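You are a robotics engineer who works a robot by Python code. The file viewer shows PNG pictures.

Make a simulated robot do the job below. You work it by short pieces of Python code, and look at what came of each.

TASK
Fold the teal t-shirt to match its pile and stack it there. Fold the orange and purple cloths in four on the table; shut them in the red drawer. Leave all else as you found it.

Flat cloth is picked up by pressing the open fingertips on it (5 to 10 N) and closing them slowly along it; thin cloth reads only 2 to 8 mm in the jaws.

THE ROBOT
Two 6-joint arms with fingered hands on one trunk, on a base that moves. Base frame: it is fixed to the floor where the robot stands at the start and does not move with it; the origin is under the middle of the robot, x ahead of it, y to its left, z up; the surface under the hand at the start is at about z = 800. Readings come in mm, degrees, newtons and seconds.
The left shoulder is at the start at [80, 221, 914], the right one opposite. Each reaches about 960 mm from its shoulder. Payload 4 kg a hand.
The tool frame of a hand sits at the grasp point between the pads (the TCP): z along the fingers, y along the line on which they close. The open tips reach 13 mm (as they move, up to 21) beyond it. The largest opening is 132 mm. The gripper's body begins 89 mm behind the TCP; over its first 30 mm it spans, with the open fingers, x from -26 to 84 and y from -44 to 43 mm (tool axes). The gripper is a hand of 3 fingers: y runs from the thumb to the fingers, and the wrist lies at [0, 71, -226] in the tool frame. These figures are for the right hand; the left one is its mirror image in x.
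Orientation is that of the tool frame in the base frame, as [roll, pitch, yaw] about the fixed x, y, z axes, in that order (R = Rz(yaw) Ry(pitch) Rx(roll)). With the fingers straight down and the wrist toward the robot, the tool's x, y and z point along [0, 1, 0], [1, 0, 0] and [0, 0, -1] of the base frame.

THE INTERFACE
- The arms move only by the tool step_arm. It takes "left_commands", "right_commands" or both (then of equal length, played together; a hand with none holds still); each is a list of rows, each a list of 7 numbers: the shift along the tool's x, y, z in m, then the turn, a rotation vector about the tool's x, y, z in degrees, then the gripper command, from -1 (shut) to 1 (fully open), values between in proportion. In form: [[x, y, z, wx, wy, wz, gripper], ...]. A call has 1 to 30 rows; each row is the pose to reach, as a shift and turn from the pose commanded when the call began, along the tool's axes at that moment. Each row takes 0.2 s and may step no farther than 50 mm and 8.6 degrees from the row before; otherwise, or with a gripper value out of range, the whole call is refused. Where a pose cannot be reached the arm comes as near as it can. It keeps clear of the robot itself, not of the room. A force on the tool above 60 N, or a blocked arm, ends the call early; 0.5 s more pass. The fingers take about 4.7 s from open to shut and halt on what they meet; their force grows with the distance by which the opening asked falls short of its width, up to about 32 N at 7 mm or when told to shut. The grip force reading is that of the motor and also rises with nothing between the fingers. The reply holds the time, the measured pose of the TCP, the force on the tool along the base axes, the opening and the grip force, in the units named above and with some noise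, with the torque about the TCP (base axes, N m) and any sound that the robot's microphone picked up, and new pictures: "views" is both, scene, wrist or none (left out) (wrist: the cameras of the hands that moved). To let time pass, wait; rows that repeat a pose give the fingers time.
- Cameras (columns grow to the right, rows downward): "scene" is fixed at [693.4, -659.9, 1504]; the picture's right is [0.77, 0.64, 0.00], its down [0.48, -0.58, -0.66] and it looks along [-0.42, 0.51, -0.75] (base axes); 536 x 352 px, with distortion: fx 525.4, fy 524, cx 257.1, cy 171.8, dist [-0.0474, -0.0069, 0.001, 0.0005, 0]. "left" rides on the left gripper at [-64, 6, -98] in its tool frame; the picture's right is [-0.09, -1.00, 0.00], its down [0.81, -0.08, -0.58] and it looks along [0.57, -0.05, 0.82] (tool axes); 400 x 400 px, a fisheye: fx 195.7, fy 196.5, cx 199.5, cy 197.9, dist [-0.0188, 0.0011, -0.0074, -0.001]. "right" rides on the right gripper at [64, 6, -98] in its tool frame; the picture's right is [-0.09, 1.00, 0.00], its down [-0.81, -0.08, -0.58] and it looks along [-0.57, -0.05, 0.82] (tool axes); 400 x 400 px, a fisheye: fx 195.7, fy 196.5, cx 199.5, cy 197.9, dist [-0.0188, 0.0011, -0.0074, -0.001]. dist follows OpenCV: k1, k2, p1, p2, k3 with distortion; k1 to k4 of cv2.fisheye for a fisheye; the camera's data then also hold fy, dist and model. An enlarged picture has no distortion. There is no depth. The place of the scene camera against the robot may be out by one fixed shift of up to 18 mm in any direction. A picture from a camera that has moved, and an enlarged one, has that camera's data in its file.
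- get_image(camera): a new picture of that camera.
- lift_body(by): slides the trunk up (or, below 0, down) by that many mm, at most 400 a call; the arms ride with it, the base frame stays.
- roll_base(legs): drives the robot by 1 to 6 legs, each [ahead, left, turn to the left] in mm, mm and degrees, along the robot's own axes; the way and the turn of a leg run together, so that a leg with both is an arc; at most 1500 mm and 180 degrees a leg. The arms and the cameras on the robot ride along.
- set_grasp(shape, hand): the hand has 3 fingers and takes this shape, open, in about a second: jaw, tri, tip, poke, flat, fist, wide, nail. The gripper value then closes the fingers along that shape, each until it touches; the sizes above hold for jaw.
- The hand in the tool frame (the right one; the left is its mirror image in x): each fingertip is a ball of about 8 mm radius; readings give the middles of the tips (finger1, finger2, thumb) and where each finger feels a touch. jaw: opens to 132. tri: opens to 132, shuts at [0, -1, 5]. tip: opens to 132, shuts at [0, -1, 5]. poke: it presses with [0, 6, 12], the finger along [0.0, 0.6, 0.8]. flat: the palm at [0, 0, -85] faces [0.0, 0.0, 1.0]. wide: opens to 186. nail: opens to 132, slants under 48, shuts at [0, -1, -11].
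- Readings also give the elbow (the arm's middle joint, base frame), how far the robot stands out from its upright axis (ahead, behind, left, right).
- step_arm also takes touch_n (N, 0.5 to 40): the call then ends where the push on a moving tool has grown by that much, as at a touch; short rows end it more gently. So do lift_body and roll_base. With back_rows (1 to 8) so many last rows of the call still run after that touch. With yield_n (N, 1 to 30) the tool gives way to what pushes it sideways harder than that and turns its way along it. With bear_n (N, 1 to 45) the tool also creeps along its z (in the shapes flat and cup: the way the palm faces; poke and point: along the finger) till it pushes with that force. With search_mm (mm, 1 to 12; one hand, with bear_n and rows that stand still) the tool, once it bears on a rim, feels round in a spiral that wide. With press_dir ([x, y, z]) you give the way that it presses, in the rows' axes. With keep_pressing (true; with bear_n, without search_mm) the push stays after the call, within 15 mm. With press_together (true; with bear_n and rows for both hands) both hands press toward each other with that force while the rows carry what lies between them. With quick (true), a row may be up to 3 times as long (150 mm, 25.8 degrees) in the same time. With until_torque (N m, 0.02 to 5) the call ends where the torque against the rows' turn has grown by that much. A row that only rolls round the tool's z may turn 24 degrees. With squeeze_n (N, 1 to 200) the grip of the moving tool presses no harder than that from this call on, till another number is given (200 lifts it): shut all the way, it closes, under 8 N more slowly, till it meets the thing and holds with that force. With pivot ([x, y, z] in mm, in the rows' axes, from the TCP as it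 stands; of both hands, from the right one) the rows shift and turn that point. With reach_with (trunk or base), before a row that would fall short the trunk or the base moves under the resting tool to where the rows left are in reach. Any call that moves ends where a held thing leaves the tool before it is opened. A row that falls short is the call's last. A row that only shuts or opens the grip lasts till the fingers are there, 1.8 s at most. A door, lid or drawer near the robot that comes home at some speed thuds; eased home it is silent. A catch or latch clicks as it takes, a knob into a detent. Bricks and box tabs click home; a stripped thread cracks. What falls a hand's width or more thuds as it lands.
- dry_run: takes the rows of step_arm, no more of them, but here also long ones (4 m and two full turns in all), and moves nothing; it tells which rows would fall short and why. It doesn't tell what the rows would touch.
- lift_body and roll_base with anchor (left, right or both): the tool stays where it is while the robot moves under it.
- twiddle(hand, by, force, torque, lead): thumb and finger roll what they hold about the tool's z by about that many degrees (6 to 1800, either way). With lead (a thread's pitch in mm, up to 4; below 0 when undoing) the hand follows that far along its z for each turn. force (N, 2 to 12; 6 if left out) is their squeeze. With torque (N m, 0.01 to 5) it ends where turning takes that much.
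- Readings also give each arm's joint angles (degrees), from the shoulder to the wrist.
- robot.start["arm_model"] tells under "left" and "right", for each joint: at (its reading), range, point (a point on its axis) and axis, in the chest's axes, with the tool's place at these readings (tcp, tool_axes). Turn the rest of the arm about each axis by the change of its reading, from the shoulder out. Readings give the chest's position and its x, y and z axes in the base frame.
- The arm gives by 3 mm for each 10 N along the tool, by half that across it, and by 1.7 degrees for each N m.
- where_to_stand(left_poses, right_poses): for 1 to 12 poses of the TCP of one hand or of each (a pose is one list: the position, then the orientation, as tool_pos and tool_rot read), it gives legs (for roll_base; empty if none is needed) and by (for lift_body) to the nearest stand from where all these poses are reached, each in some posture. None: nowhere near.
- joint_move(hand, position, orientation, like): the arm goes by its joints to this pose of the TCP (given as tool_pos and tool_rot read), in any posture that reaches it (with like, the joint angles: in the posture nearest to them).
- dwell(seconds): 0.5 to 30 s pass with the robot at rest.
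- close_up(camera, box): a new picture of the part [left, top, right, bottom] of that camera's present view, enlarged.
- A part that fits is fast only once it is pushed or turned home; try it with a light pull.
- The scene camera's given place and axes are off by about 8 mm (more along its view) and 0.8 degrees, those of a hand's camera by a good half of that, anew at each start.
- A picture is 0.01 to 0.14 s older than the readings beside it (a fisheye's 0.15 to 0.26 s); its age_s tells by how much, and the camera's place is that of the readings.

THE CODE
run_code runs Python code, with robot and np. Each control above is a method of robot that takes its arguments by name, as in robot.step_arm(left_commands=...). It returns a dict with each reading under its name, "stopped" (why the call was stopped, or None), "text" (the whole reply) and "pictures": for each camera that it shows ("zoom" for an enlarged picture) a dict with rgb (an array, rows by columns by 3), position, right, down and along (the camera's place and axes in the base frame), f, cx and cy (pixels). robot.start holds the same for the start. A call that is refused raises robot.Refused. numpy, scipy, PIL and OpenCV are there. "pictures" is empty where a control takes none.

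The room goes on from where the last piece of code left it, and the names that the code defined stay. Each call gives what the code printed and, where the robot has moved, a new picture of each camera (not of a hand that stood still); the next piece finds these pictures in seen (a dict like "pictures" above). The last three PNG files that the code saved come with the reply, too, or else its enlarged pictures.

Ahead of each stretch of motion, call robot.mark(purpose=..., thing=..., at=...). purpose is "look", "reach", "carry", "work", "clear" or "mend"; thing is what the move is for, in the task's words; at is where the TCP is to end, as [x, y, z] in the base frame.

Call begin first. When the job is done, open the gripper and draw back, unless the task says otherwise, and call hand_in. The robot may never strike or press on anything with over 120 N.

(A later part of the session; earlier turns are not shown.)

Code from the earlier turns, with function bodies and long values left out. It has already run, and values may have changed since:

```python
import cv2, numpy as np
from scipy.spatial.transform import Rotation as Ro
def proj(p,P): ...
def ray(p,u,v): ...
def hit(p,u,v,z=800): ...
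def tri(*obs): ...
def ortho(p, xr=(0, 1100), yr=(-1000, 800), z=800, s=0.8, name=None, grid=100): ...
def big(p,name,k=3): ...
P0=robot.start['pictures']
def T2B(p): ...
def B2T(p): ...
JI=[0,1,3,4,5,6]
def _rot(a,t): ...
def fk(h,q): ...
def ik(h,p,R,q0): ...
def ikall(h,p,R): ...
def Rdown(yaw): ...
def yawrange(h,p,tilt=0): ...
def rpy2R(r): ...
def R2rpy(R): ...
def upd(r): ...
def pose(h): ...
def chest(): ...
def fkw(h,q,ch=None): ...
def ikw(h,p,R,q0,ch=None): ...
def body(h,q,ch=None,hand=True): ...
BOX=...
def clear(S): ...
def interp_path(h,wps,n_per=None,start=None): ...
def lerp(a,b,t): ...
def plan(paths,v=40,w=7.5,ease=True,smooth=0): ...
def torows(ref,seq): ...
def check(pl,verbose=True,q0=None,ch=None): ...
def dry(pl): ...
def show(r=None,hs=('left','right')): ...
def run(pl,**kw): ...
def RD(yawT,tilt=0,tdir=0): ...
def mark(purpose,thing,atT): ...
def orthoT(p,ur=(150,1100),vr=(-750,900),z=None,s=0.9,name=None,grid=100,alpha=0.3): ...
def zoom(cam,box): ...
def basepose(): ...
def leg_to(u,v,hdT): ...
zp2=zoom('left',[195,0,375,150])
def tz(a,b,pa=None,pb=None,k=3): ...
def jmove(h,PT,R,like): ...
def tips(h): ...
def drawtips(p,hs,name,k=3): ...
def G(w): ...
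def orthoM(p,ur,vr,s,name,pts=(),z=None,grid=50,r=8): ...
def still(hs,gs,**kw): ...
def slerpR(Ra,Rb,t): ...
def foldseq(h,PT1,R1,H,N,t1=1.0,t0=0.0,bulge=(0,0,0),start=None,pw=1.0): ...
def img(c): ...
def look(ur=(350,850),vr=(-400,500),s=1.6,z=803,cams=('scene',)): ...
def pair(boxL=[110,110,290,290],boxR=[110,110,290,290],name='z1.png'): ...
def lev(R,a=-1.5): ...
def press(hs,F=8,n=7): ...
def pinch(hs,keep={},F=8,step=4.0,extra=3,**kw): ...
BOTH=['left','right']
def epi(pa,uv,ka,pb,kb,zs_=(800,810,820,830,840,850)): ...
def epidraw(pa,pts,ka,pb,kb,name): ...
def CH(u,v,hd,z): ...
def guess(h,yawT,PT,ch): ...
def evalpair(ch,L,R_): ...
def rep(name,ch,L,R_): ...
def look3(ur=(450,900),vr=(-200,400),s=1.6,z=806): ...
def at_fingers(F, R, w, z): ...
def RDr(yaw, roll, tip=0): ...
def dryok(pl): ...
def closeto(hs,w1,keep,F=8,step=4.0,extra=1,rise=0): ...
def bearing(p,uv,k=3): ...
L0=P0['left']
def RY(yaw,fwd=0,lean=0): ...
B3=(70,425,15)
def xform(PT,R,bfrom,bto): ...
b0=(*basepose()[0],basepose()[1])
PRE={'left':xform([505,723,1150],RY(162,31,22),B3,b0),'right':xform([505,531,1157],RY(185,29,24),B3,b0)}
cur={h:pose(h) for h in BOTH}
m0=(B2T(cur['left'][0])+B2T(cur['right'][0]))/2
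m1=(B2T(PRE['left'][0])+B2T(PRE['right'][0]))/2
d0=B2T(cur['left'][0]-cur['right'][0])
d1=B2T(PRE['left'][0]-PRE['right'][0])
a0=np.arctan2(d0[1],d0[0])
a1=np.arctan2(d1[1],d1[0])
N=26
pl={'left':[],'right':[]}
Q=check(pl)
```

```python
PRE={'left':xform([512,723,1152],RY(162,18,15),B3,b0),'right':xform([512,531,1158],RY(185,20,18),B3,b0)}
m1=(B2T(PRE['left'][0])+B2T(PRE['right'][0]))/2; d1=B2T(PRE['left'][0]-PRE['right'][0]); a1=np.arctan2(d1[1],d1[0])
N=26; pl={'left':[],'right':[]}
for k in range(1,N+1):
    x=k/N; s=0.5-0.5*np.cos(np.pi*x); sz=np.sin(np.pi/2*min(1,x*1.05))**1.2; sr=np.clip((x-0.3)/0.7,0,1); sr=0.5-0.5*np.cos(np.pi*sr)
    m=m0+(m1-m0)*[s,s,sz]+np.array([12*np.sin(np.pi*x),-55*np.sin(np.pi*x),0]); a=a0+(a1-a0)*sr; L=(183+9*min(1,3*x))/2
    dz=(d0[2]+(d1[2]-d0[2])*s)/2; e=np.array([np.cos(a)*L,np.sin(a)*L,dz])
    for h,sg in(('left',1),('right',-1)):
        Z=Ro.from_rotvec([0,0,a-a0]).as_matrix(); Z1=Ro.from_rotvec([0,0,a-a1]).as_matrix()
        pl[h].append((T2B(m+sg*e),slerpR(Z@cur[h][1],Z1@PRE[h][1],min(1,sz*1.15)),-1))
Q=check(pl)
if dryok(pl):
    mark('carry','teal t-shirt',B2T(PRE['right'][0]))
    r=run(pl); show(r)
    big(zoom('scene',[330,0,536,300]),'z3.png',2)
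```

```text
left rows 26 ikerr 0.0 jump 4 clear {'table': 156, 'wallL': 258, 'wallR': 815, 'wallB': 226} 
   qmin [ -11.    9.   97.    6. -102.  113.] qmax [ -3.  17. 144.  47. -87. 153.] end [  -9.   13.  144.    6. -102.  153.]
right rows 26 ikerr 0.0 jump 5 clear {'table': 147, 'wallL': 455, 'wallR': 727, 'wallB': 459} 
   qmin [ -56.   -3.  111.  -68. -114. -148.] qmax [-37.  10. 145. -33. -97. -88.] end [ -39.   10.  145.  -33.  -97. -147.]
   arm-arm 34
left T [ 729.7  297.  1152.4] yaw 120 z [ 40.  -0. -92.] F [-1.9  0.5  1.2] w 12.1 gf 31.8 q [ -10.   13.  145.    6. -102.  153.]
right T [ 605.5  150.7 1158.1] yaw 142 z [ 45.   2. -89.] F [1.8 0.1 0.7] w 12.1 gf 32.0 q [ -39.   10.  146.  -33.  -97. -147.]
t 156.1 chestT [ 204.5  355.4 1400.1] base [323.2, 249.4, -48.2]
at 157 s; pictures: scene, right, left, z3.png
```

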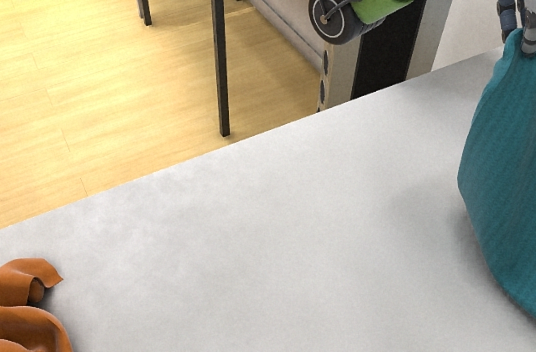

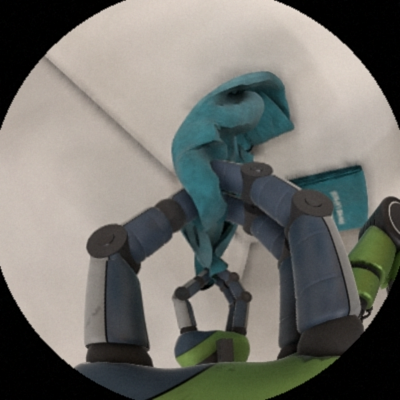

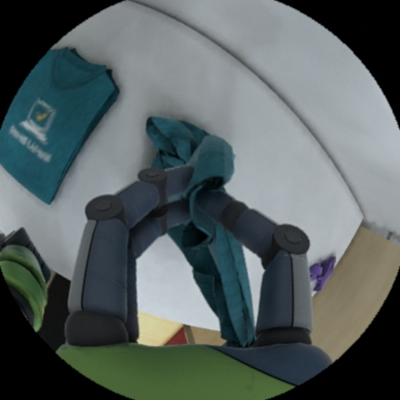

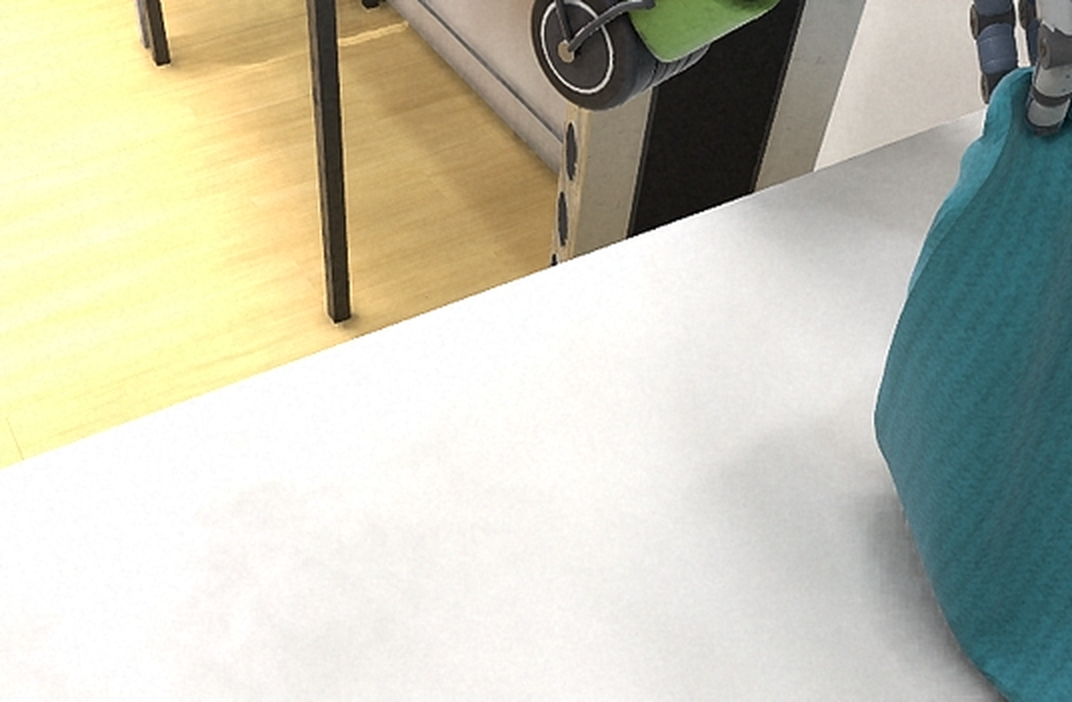

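```python
zr=zoom('right',[150,50,330,230]); zl=zoom('left',[120,95,280,360]); big(zr,'z1.png',2); big(zl,'z2.png',2)
sc=img('scene'); print('post',B2T(hit(sc,225,135,0)),B2T(hit(sc,147,25,0)))
print('shadow/bottom',[B2T(hit(sc,457,180,z)) for z in (800,850,900,950)],[B2T(hit(sc,510,292,z)) for z in (800,830,860)])
orthoT(img('left'),ur=(400,950),vr=(100,850),s=1.6,name='o2.png',grid=50,z=830)
```

```text
post [-511.9  246.4    0. ] [-1419.1   231.5     0. ]
shadow/bottom [array([527.8, 252.9, 800. ]), array([553.9, 211. , 850. ]), array([580.1, 169.2, 900. ]), array([606.3, 127.3, 950. ])] [array([735.9, 173.9, 800. ]), array([742.8, 152.2, 830. ]), array([749.6, 130.4, 860. ])]
at 157 s; pictures: z1.png, z2.png, o2.png
```

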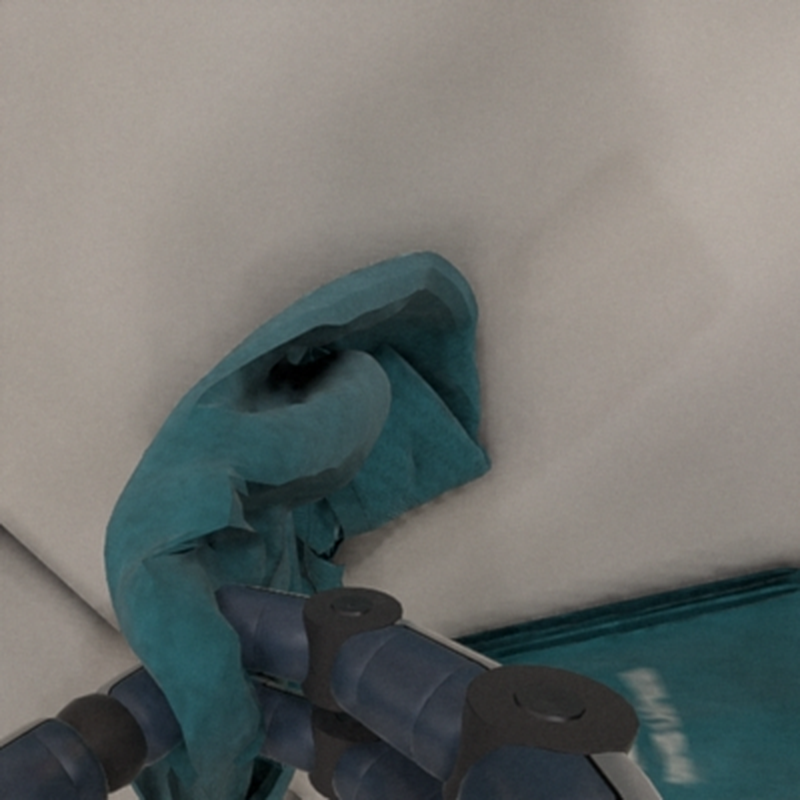

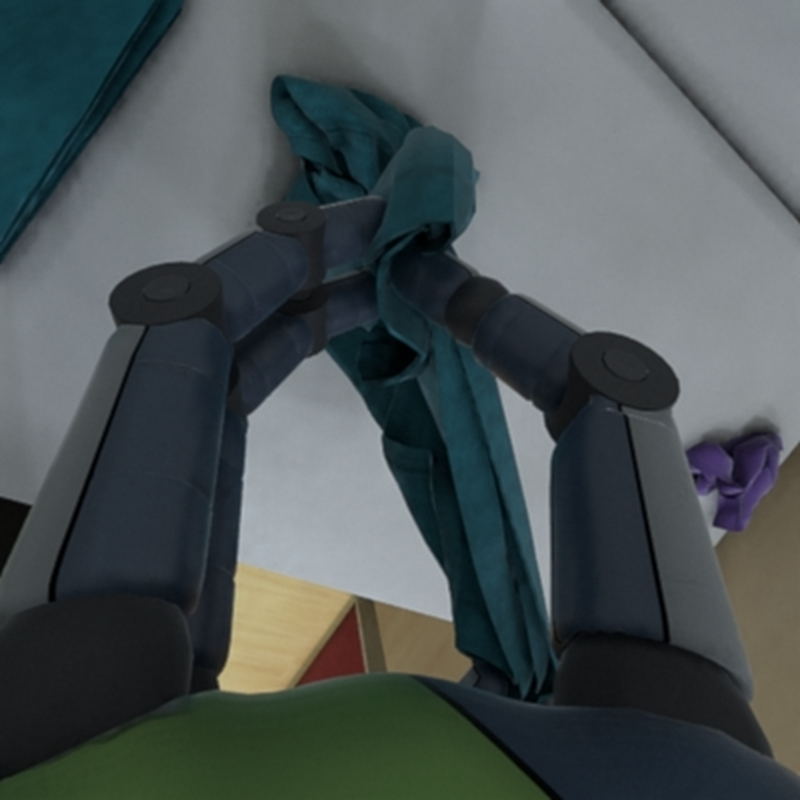

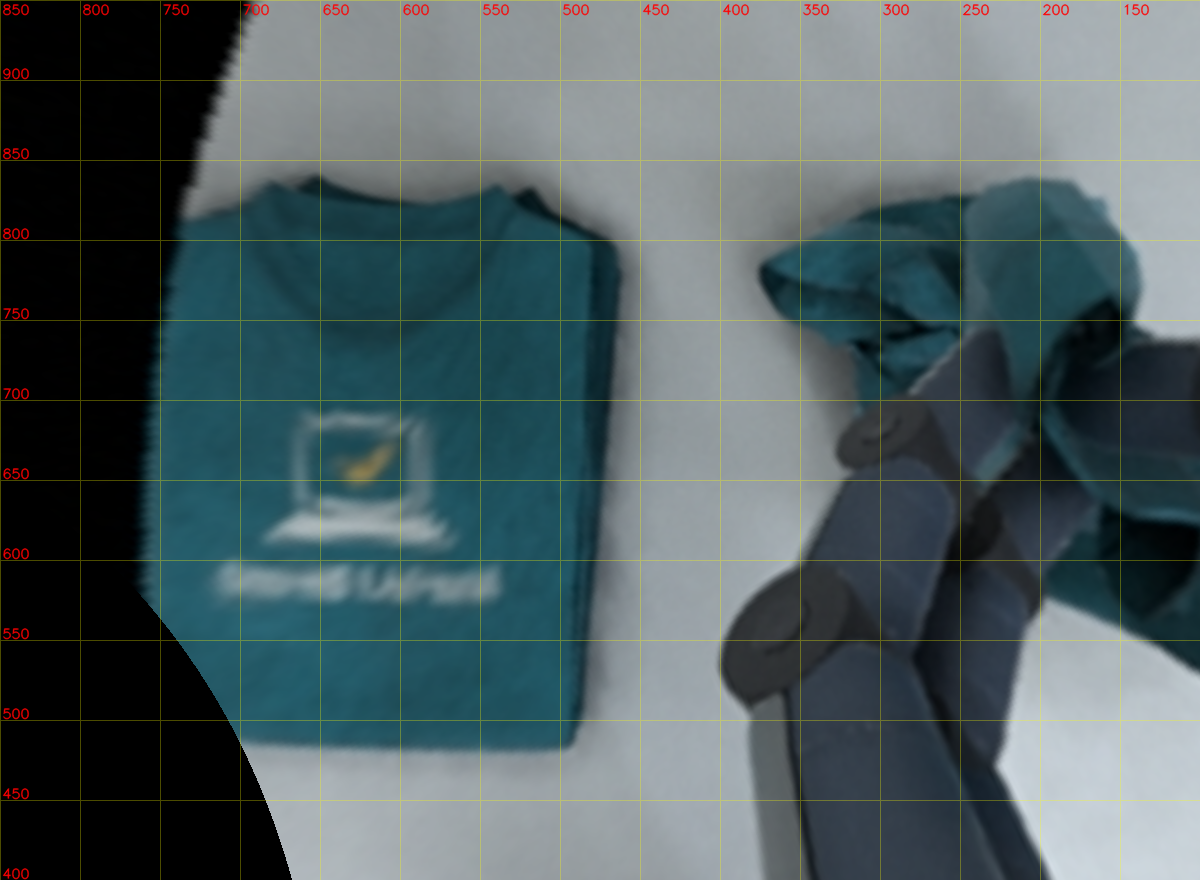

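```python
big(zoom('right',[165,60,305,200]),'z1.png',3); big(zoom('right',[160,170,270,310]),'z2.png',3); big(zoom('left',[130,105,250,225]),'z3.png',3)
```

```text
at 157 s; pictures: z1.png, z2.png, z3.png
```

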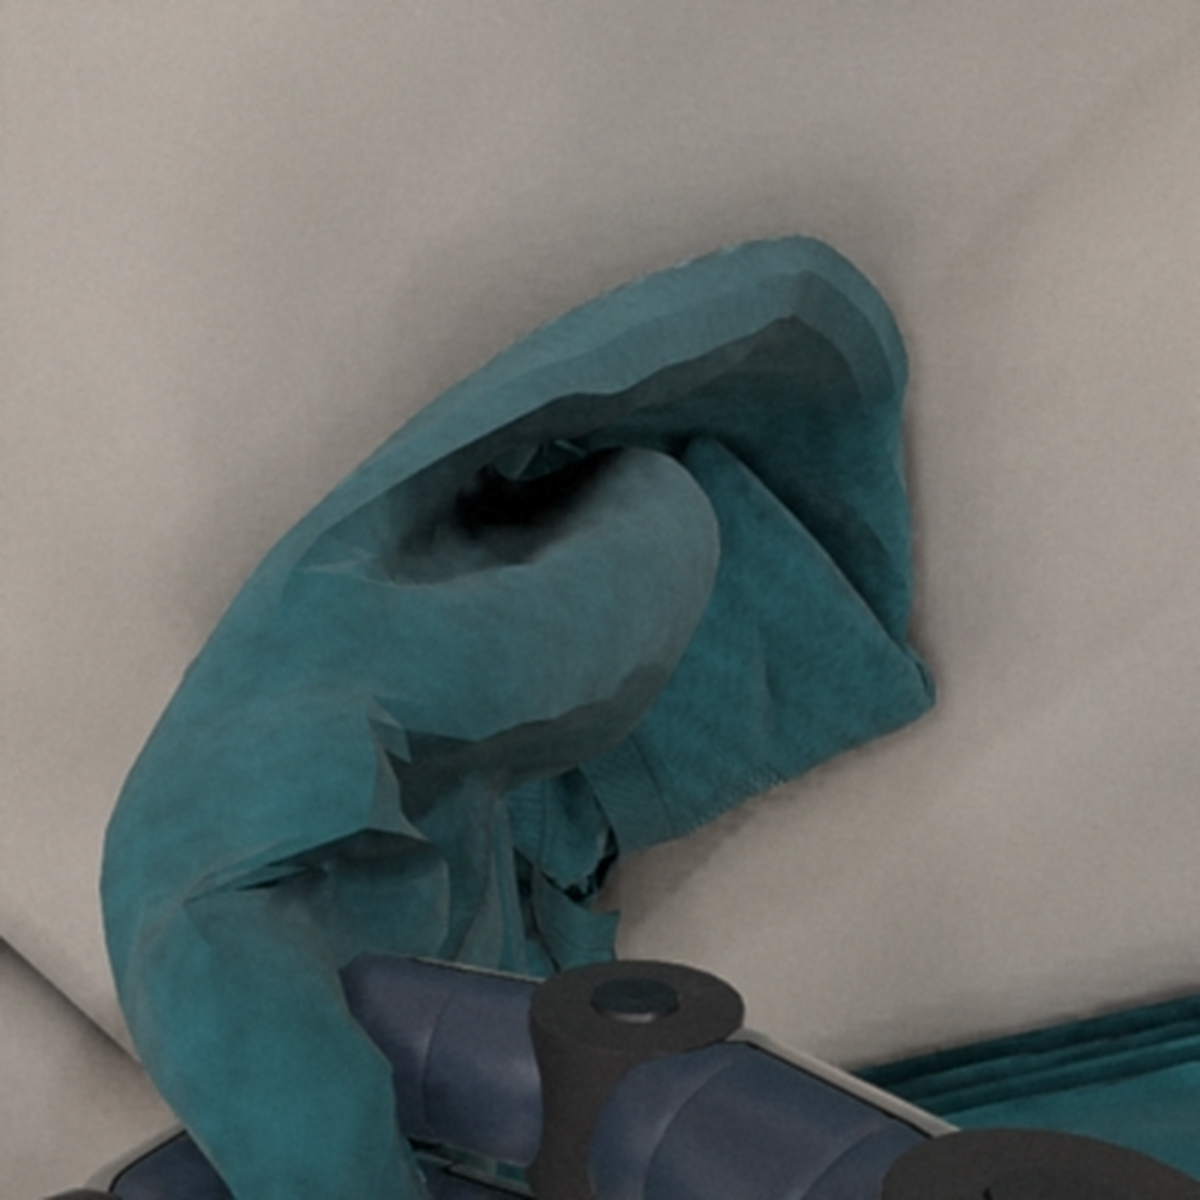

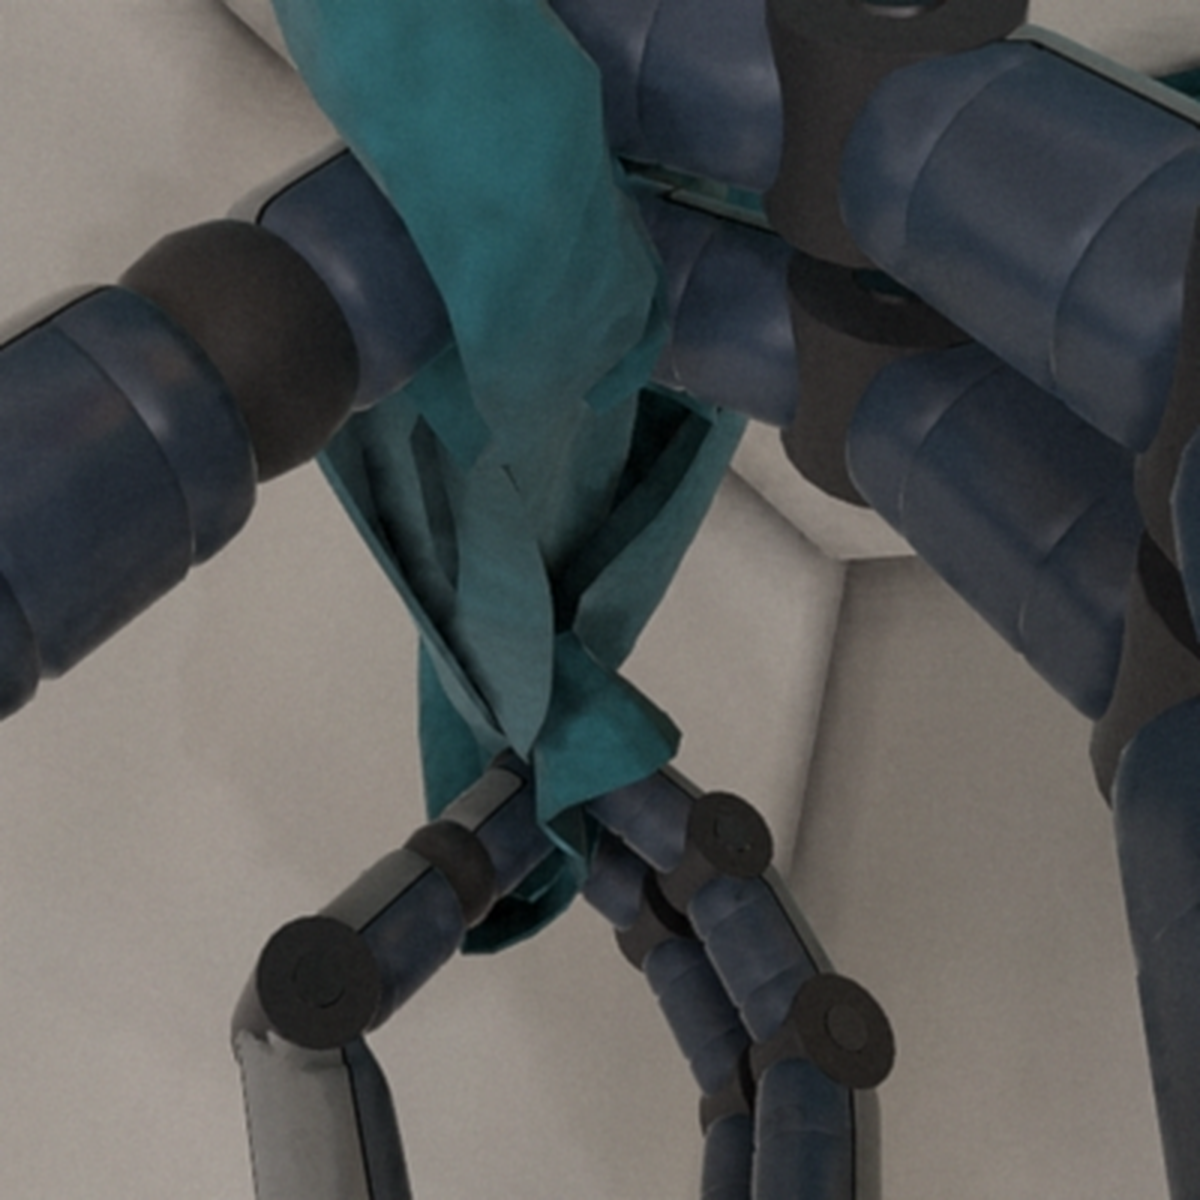

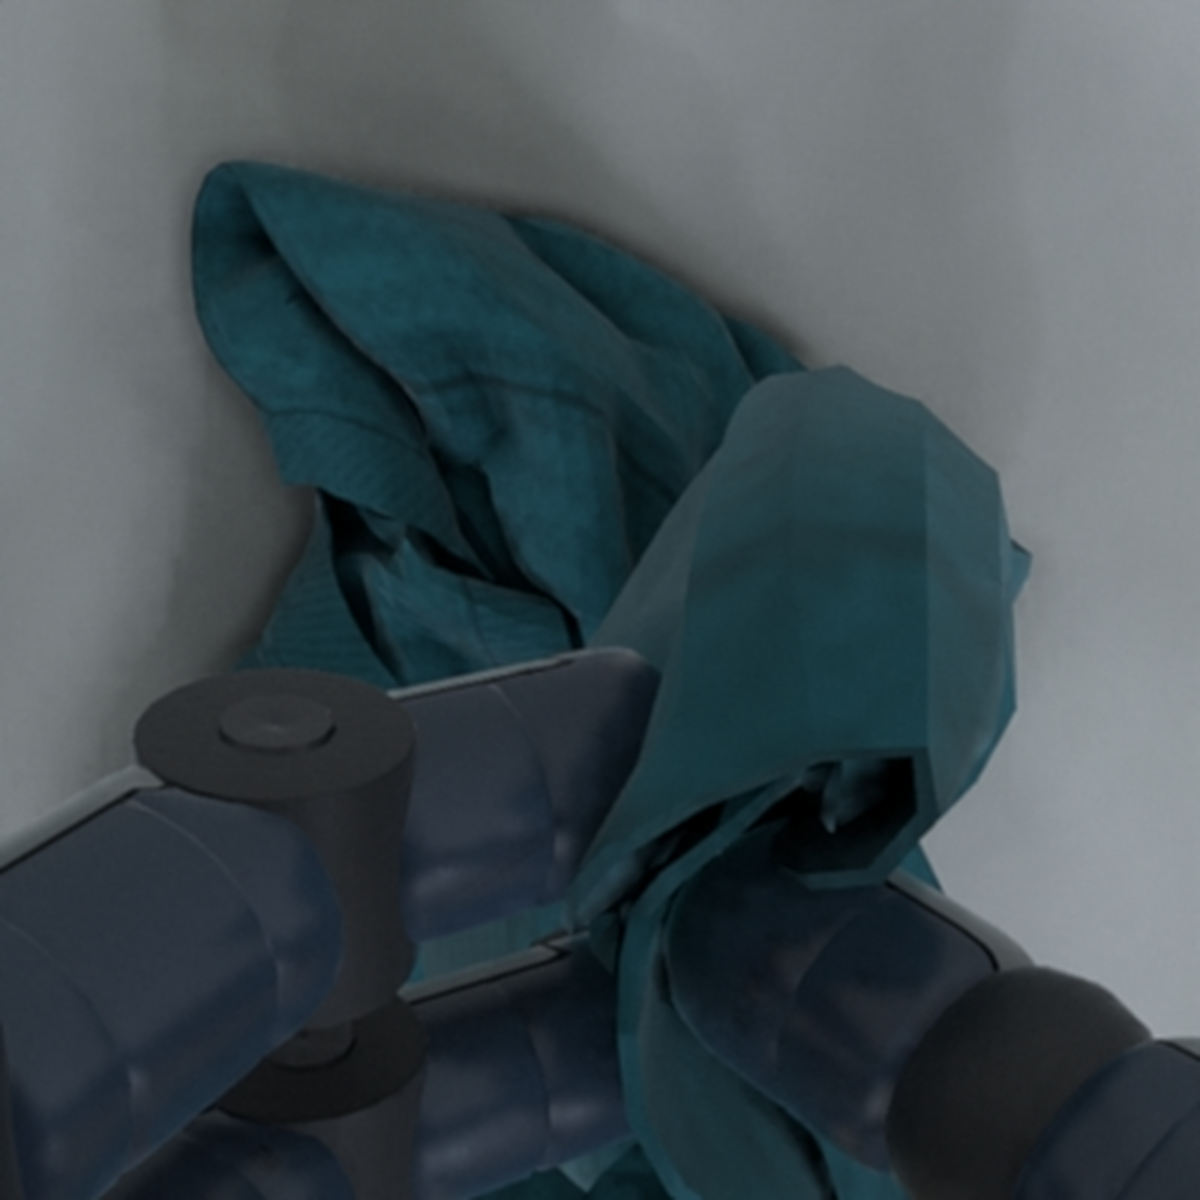

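```python
big(zoom('scene',[400,0,536,352]),'z1.png',2); big(zoom('left',[160,210,280,360]),'z2.png',3); big(img('right'),'z3.png',3)
```

```text
at 157 s; pictures: z1.png, z2.png, z3.png
```

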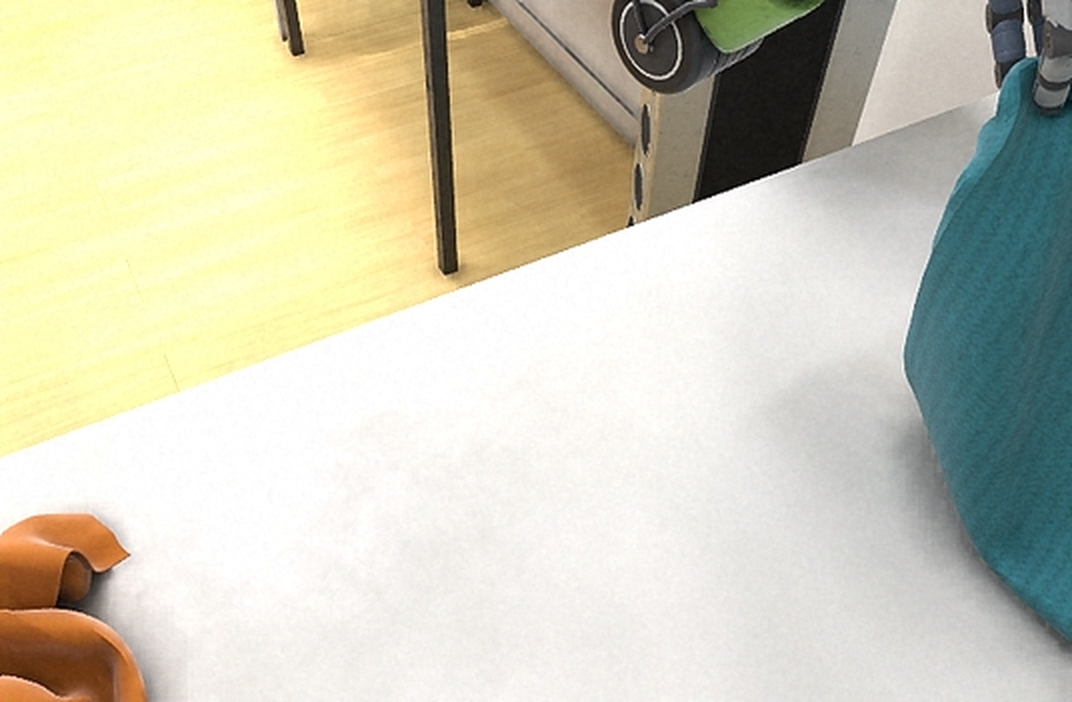

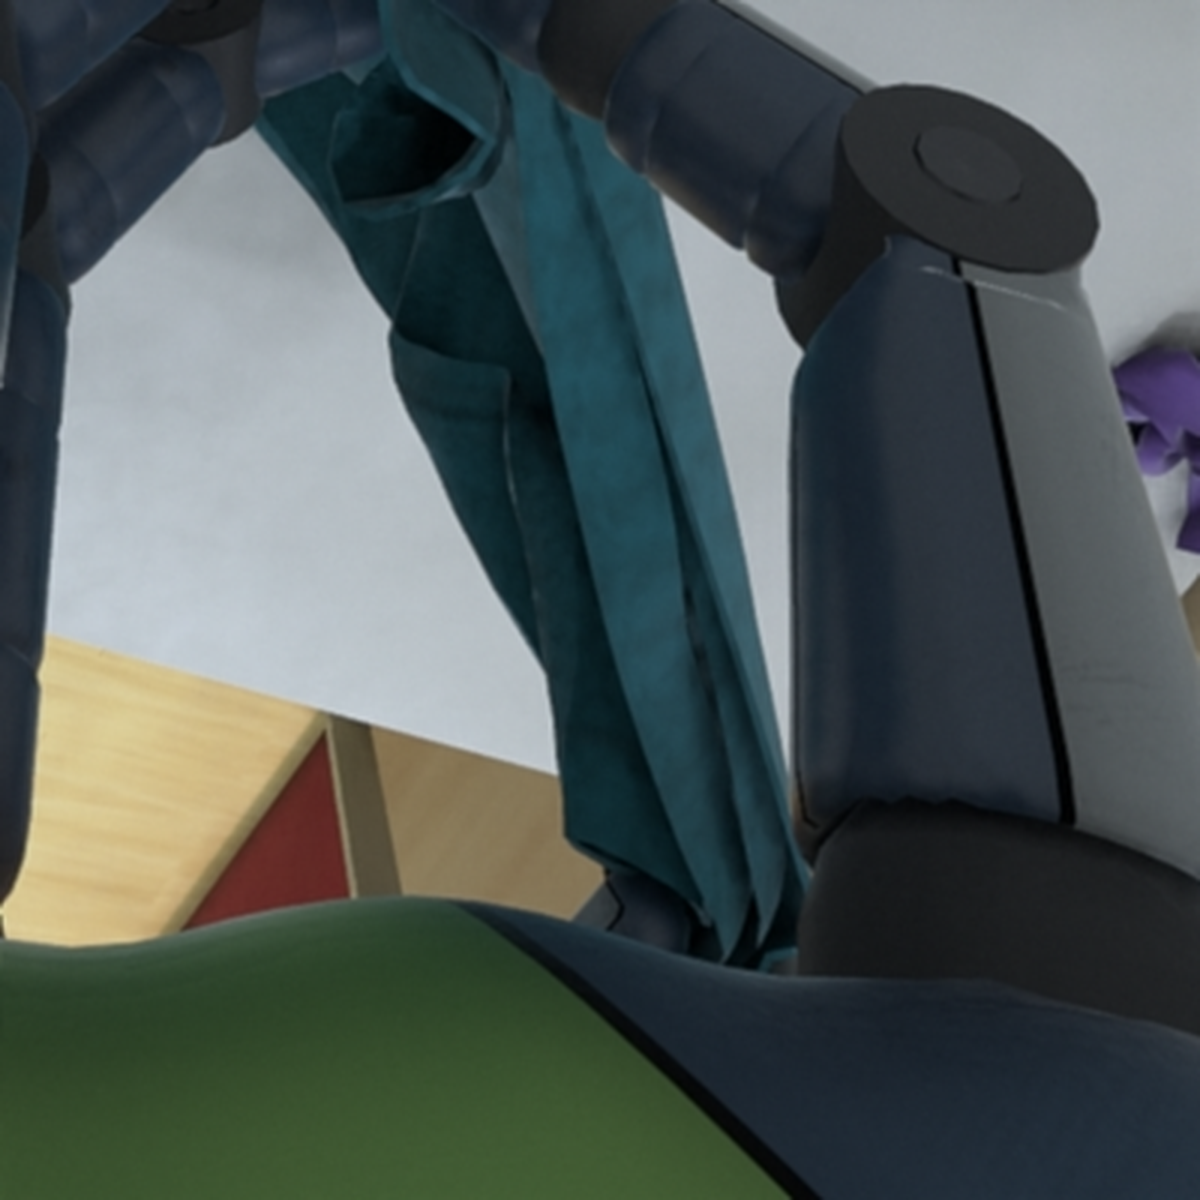

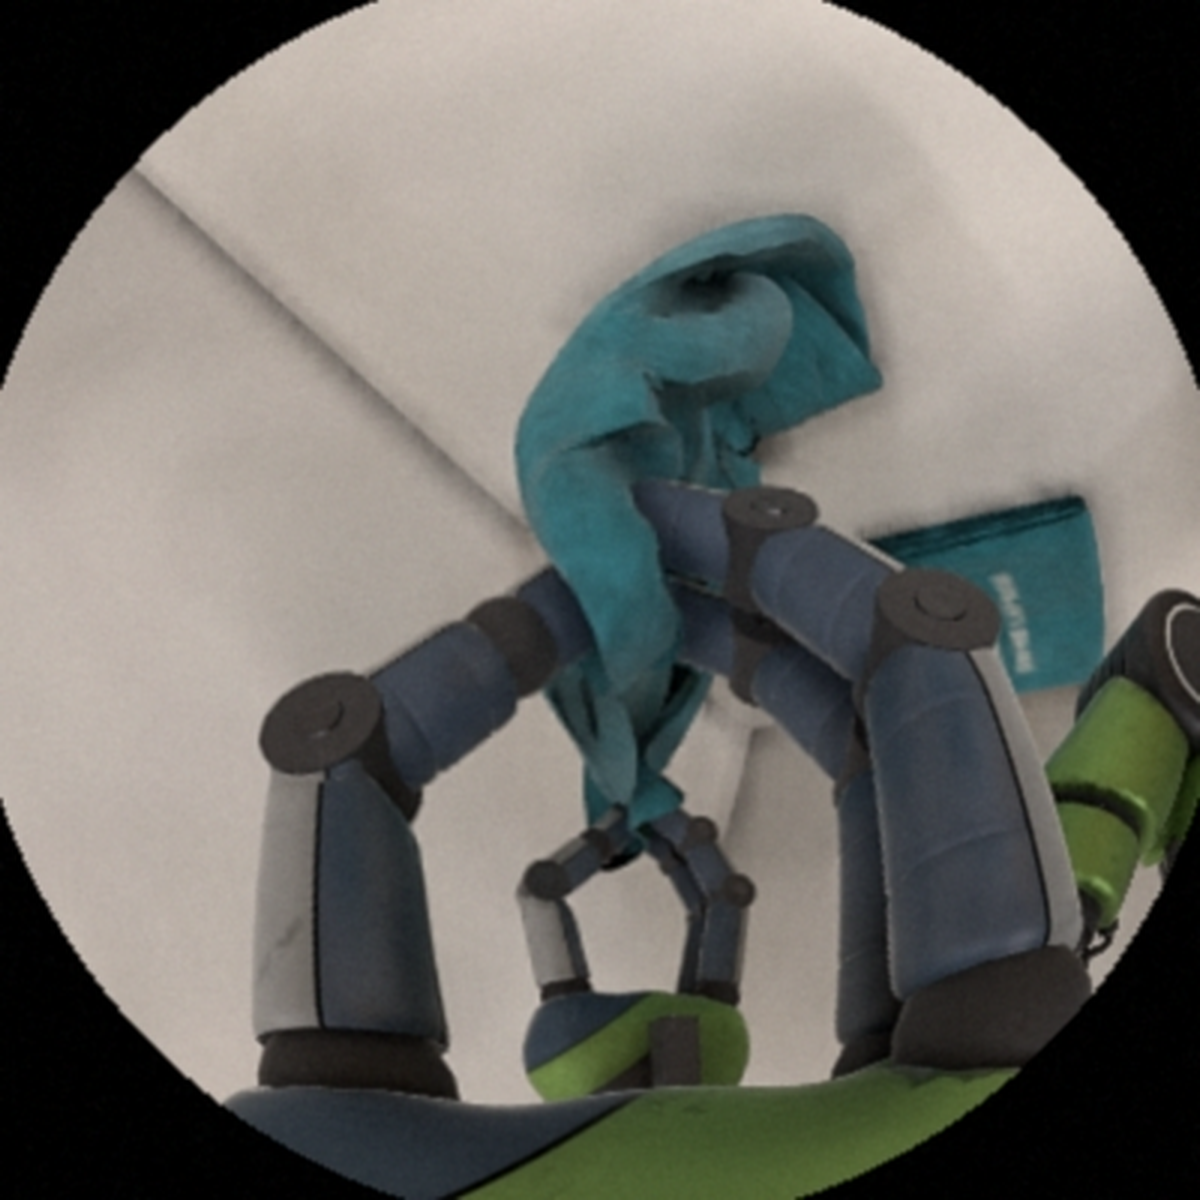

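```python
zr=zoom('right',[165,60,305,200]); zl=zoom('left',[130,105,250,225])
print('near shoulder',B2T(hit(zr,935/3,700/3,805)),'near collar',B2T(hit(zr,620/3,850/3,805)),'far shoulder',B2T(hit(zl,215/3,175/3,815)),B2T(hit(zl,285/3,485/3,810)))
pl=plan({'left':[(T2B([750,170,1150]),RD(108,14,0),None),(T2B([745,10,1100]),RD(98,6,0),None)],
         'right':[(T2B([575,92,1150]),RD(126,24,0),None),(T2B([555,10,1100]),RD(112,16,5),None)]},v=16,w=3,smooth=3)
check(pl); print(dryok(pl)); print([round(np.linalg.norm(a[0]-b[0])) for a,b in zip(pl['left'],pl['right'])])
```

```text
near shoulder [618.1 325.8 805. ] near collar [739.3 327.2 805. ] far shoulder [783.3 374.7 815. ] [732.5 325.7 810. ]
left rows 20 ikerr 0.0 jump 3 clear {'table': 177, 'wallL': 264, 'wallR': 625, 'wallB': 235} 
   qmin [ -27.   14.   89.    5. -104.  153.] qmax [-11.  40. 143.  15. -90. 154.] end [-27.  40.  89.  15. -90. 153.]
right rows 20 ikerr 3.0 jump 2 clear {'table': 165, 'wallL': 573, 'wallR': 621, 'wallB': 463} 
   qmin [ -38.    8.  142.  -37. -109. -147.] qmax [ -15.   10.  147.  -31.  -97. -138.] end [ -15.    8.  142.  -31. -109. -138.]
   arm-arm 89
right hand would fall short: row 6, 7, 8, 9, 10, 11 (row 6: joint 3 at its end (1 is at the shoulder); short by 10.0 mm and 2.0 degrees; another posture of the arm reaches the last pose; with reach_with the robot looks for a place from which the rows are in reach)
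left fingertips at the last pose, as now bent (base frame): [[704.0, -277.0, 1098.0], [681.0, -272.0, 1096.0], [689.0, -288.0, 1099.0]]
right fingertips at the last pose, as now bent (base frame): [[504.0, -200.0, 1094.0], [527.0, -198.0, 1099.0], [514.0, -214.0, 1102.0]]
False
[191, 189, 188, 187, 187, 187, 188, 189, 190, 189, 188, 188, 187, 187, 187, 187, 187, 188, 189, 190]
at 157 s; pictures: scene, 218_zoom.png, 219_zoom.png
```

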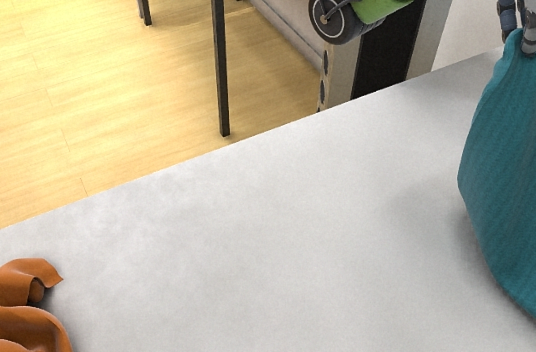

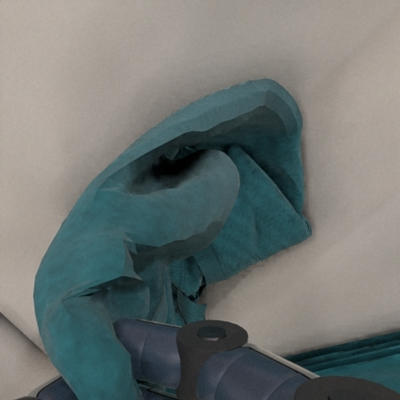

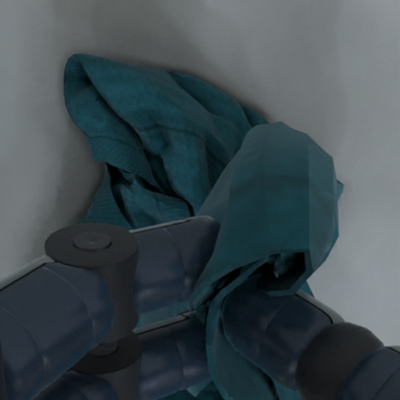

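```python
pl=plan({'left':[(T2B([768,165,1138]),RD(108,12,0),None),(T2B([752,0,1100]),RD(98,6,0),None)],
         'right':[(T2B([594,84,1138]),RD(126,20,0),None),(T2B([560,0,1100]),RD(112,16,5),None)]},v=18,w=3,smooth=3)
check(pl)
if dryok(pl):
    mark('mend','teal t-shirt',[560,-250,1100])
    r=run(pl); show(r)
    look3(ur=(450,900),vr=(-150,450))
```

```text
left rows 19 ikerr 0.0 jump 4 clear {'table': 178, 'wallL': 264, 'wallR': 615, 'wallB': 228} 
   qmin [ -27.   14.   86.    6. -103.  153.] qmax [-11.  42. 142.  15. -89. 154.] end [-27.  42.  86.  15. -89. 153.]
right rows 19 ikerr 0.0 jump 2 clear {'table': 167, 'wallL': 574, 'wallR': 611, 'wallB': 459} 
   qmin [ -38.    8.  141.  -35. -108. -147.] qmax [ -13.   12.  146.  -30.  -97. -139.] end [ -13.    8.  141.  -30. -108. -139.]
   arm-arm 91
left T [ 752.6    0.7 1099.4] yaw 98 z [ 11.   0. -99.] F [-2.1  2.5  0.1] w 12.3 gf 32.1 q [-27.  41.  87.  14. -89. 153.]
right T [ 559.9   -0.7 1101.1] yaw 111 z [ 27.   2. -96.] F [ 1.8 -0.2  0.3] w 11.9 gf 31.8 q [ -14.    8.  142.  -31. -109. -139.]
t 162.4 chestT [ 205.   353.8 1400.1] base [323.2, 249.4, -48.2]
at 165 s; pictures: scene, right, left, o1.png, o2.png, o3.png
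```

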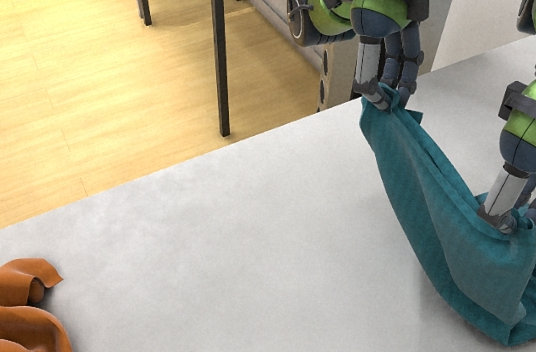

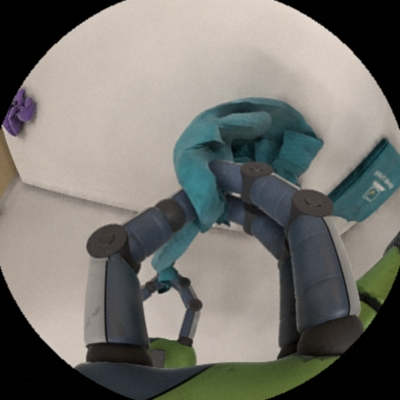

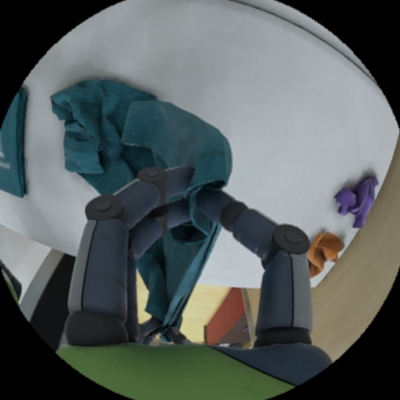

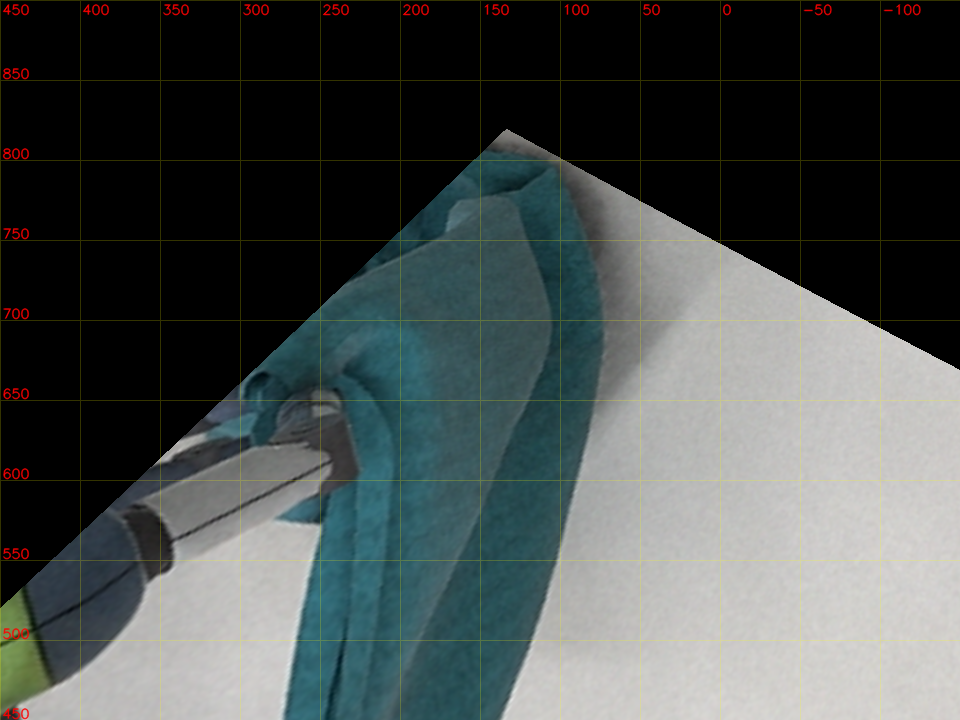

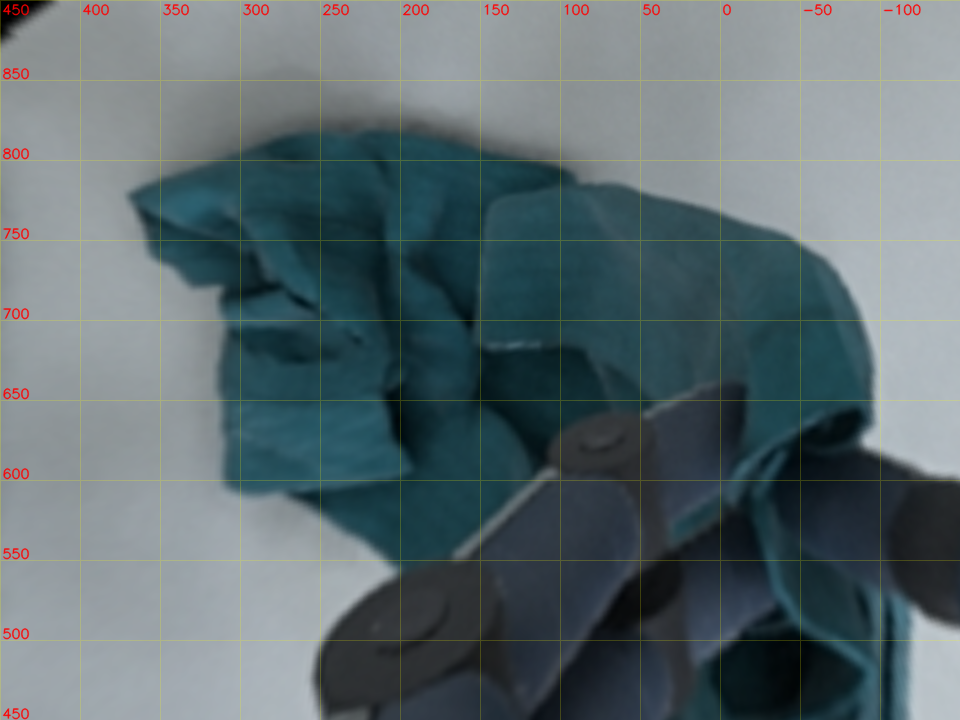

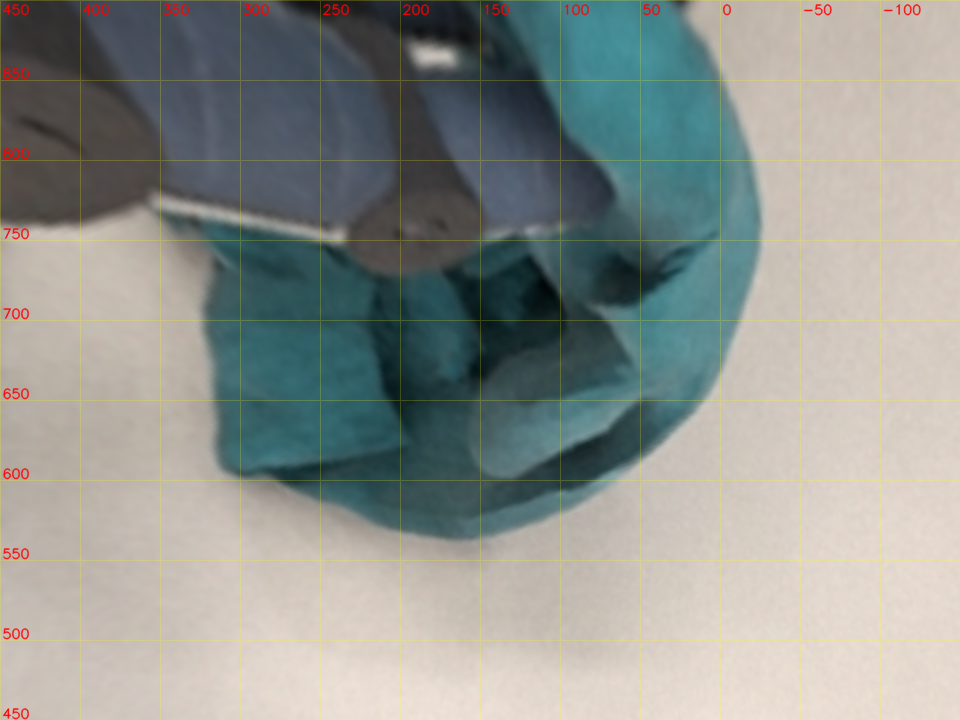

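```python
zl=zoom('left',[40,65,180,205]); zr=zoom('right',[190,80,335,215]); big(zl,'z1.png',3); big(zr,'z2.png',3); big(zoom('scene',[340,70,536,352]),'z3.png',3)
```

```text
at 165 s; pictures: z1.png, z2.png, z3.png
```

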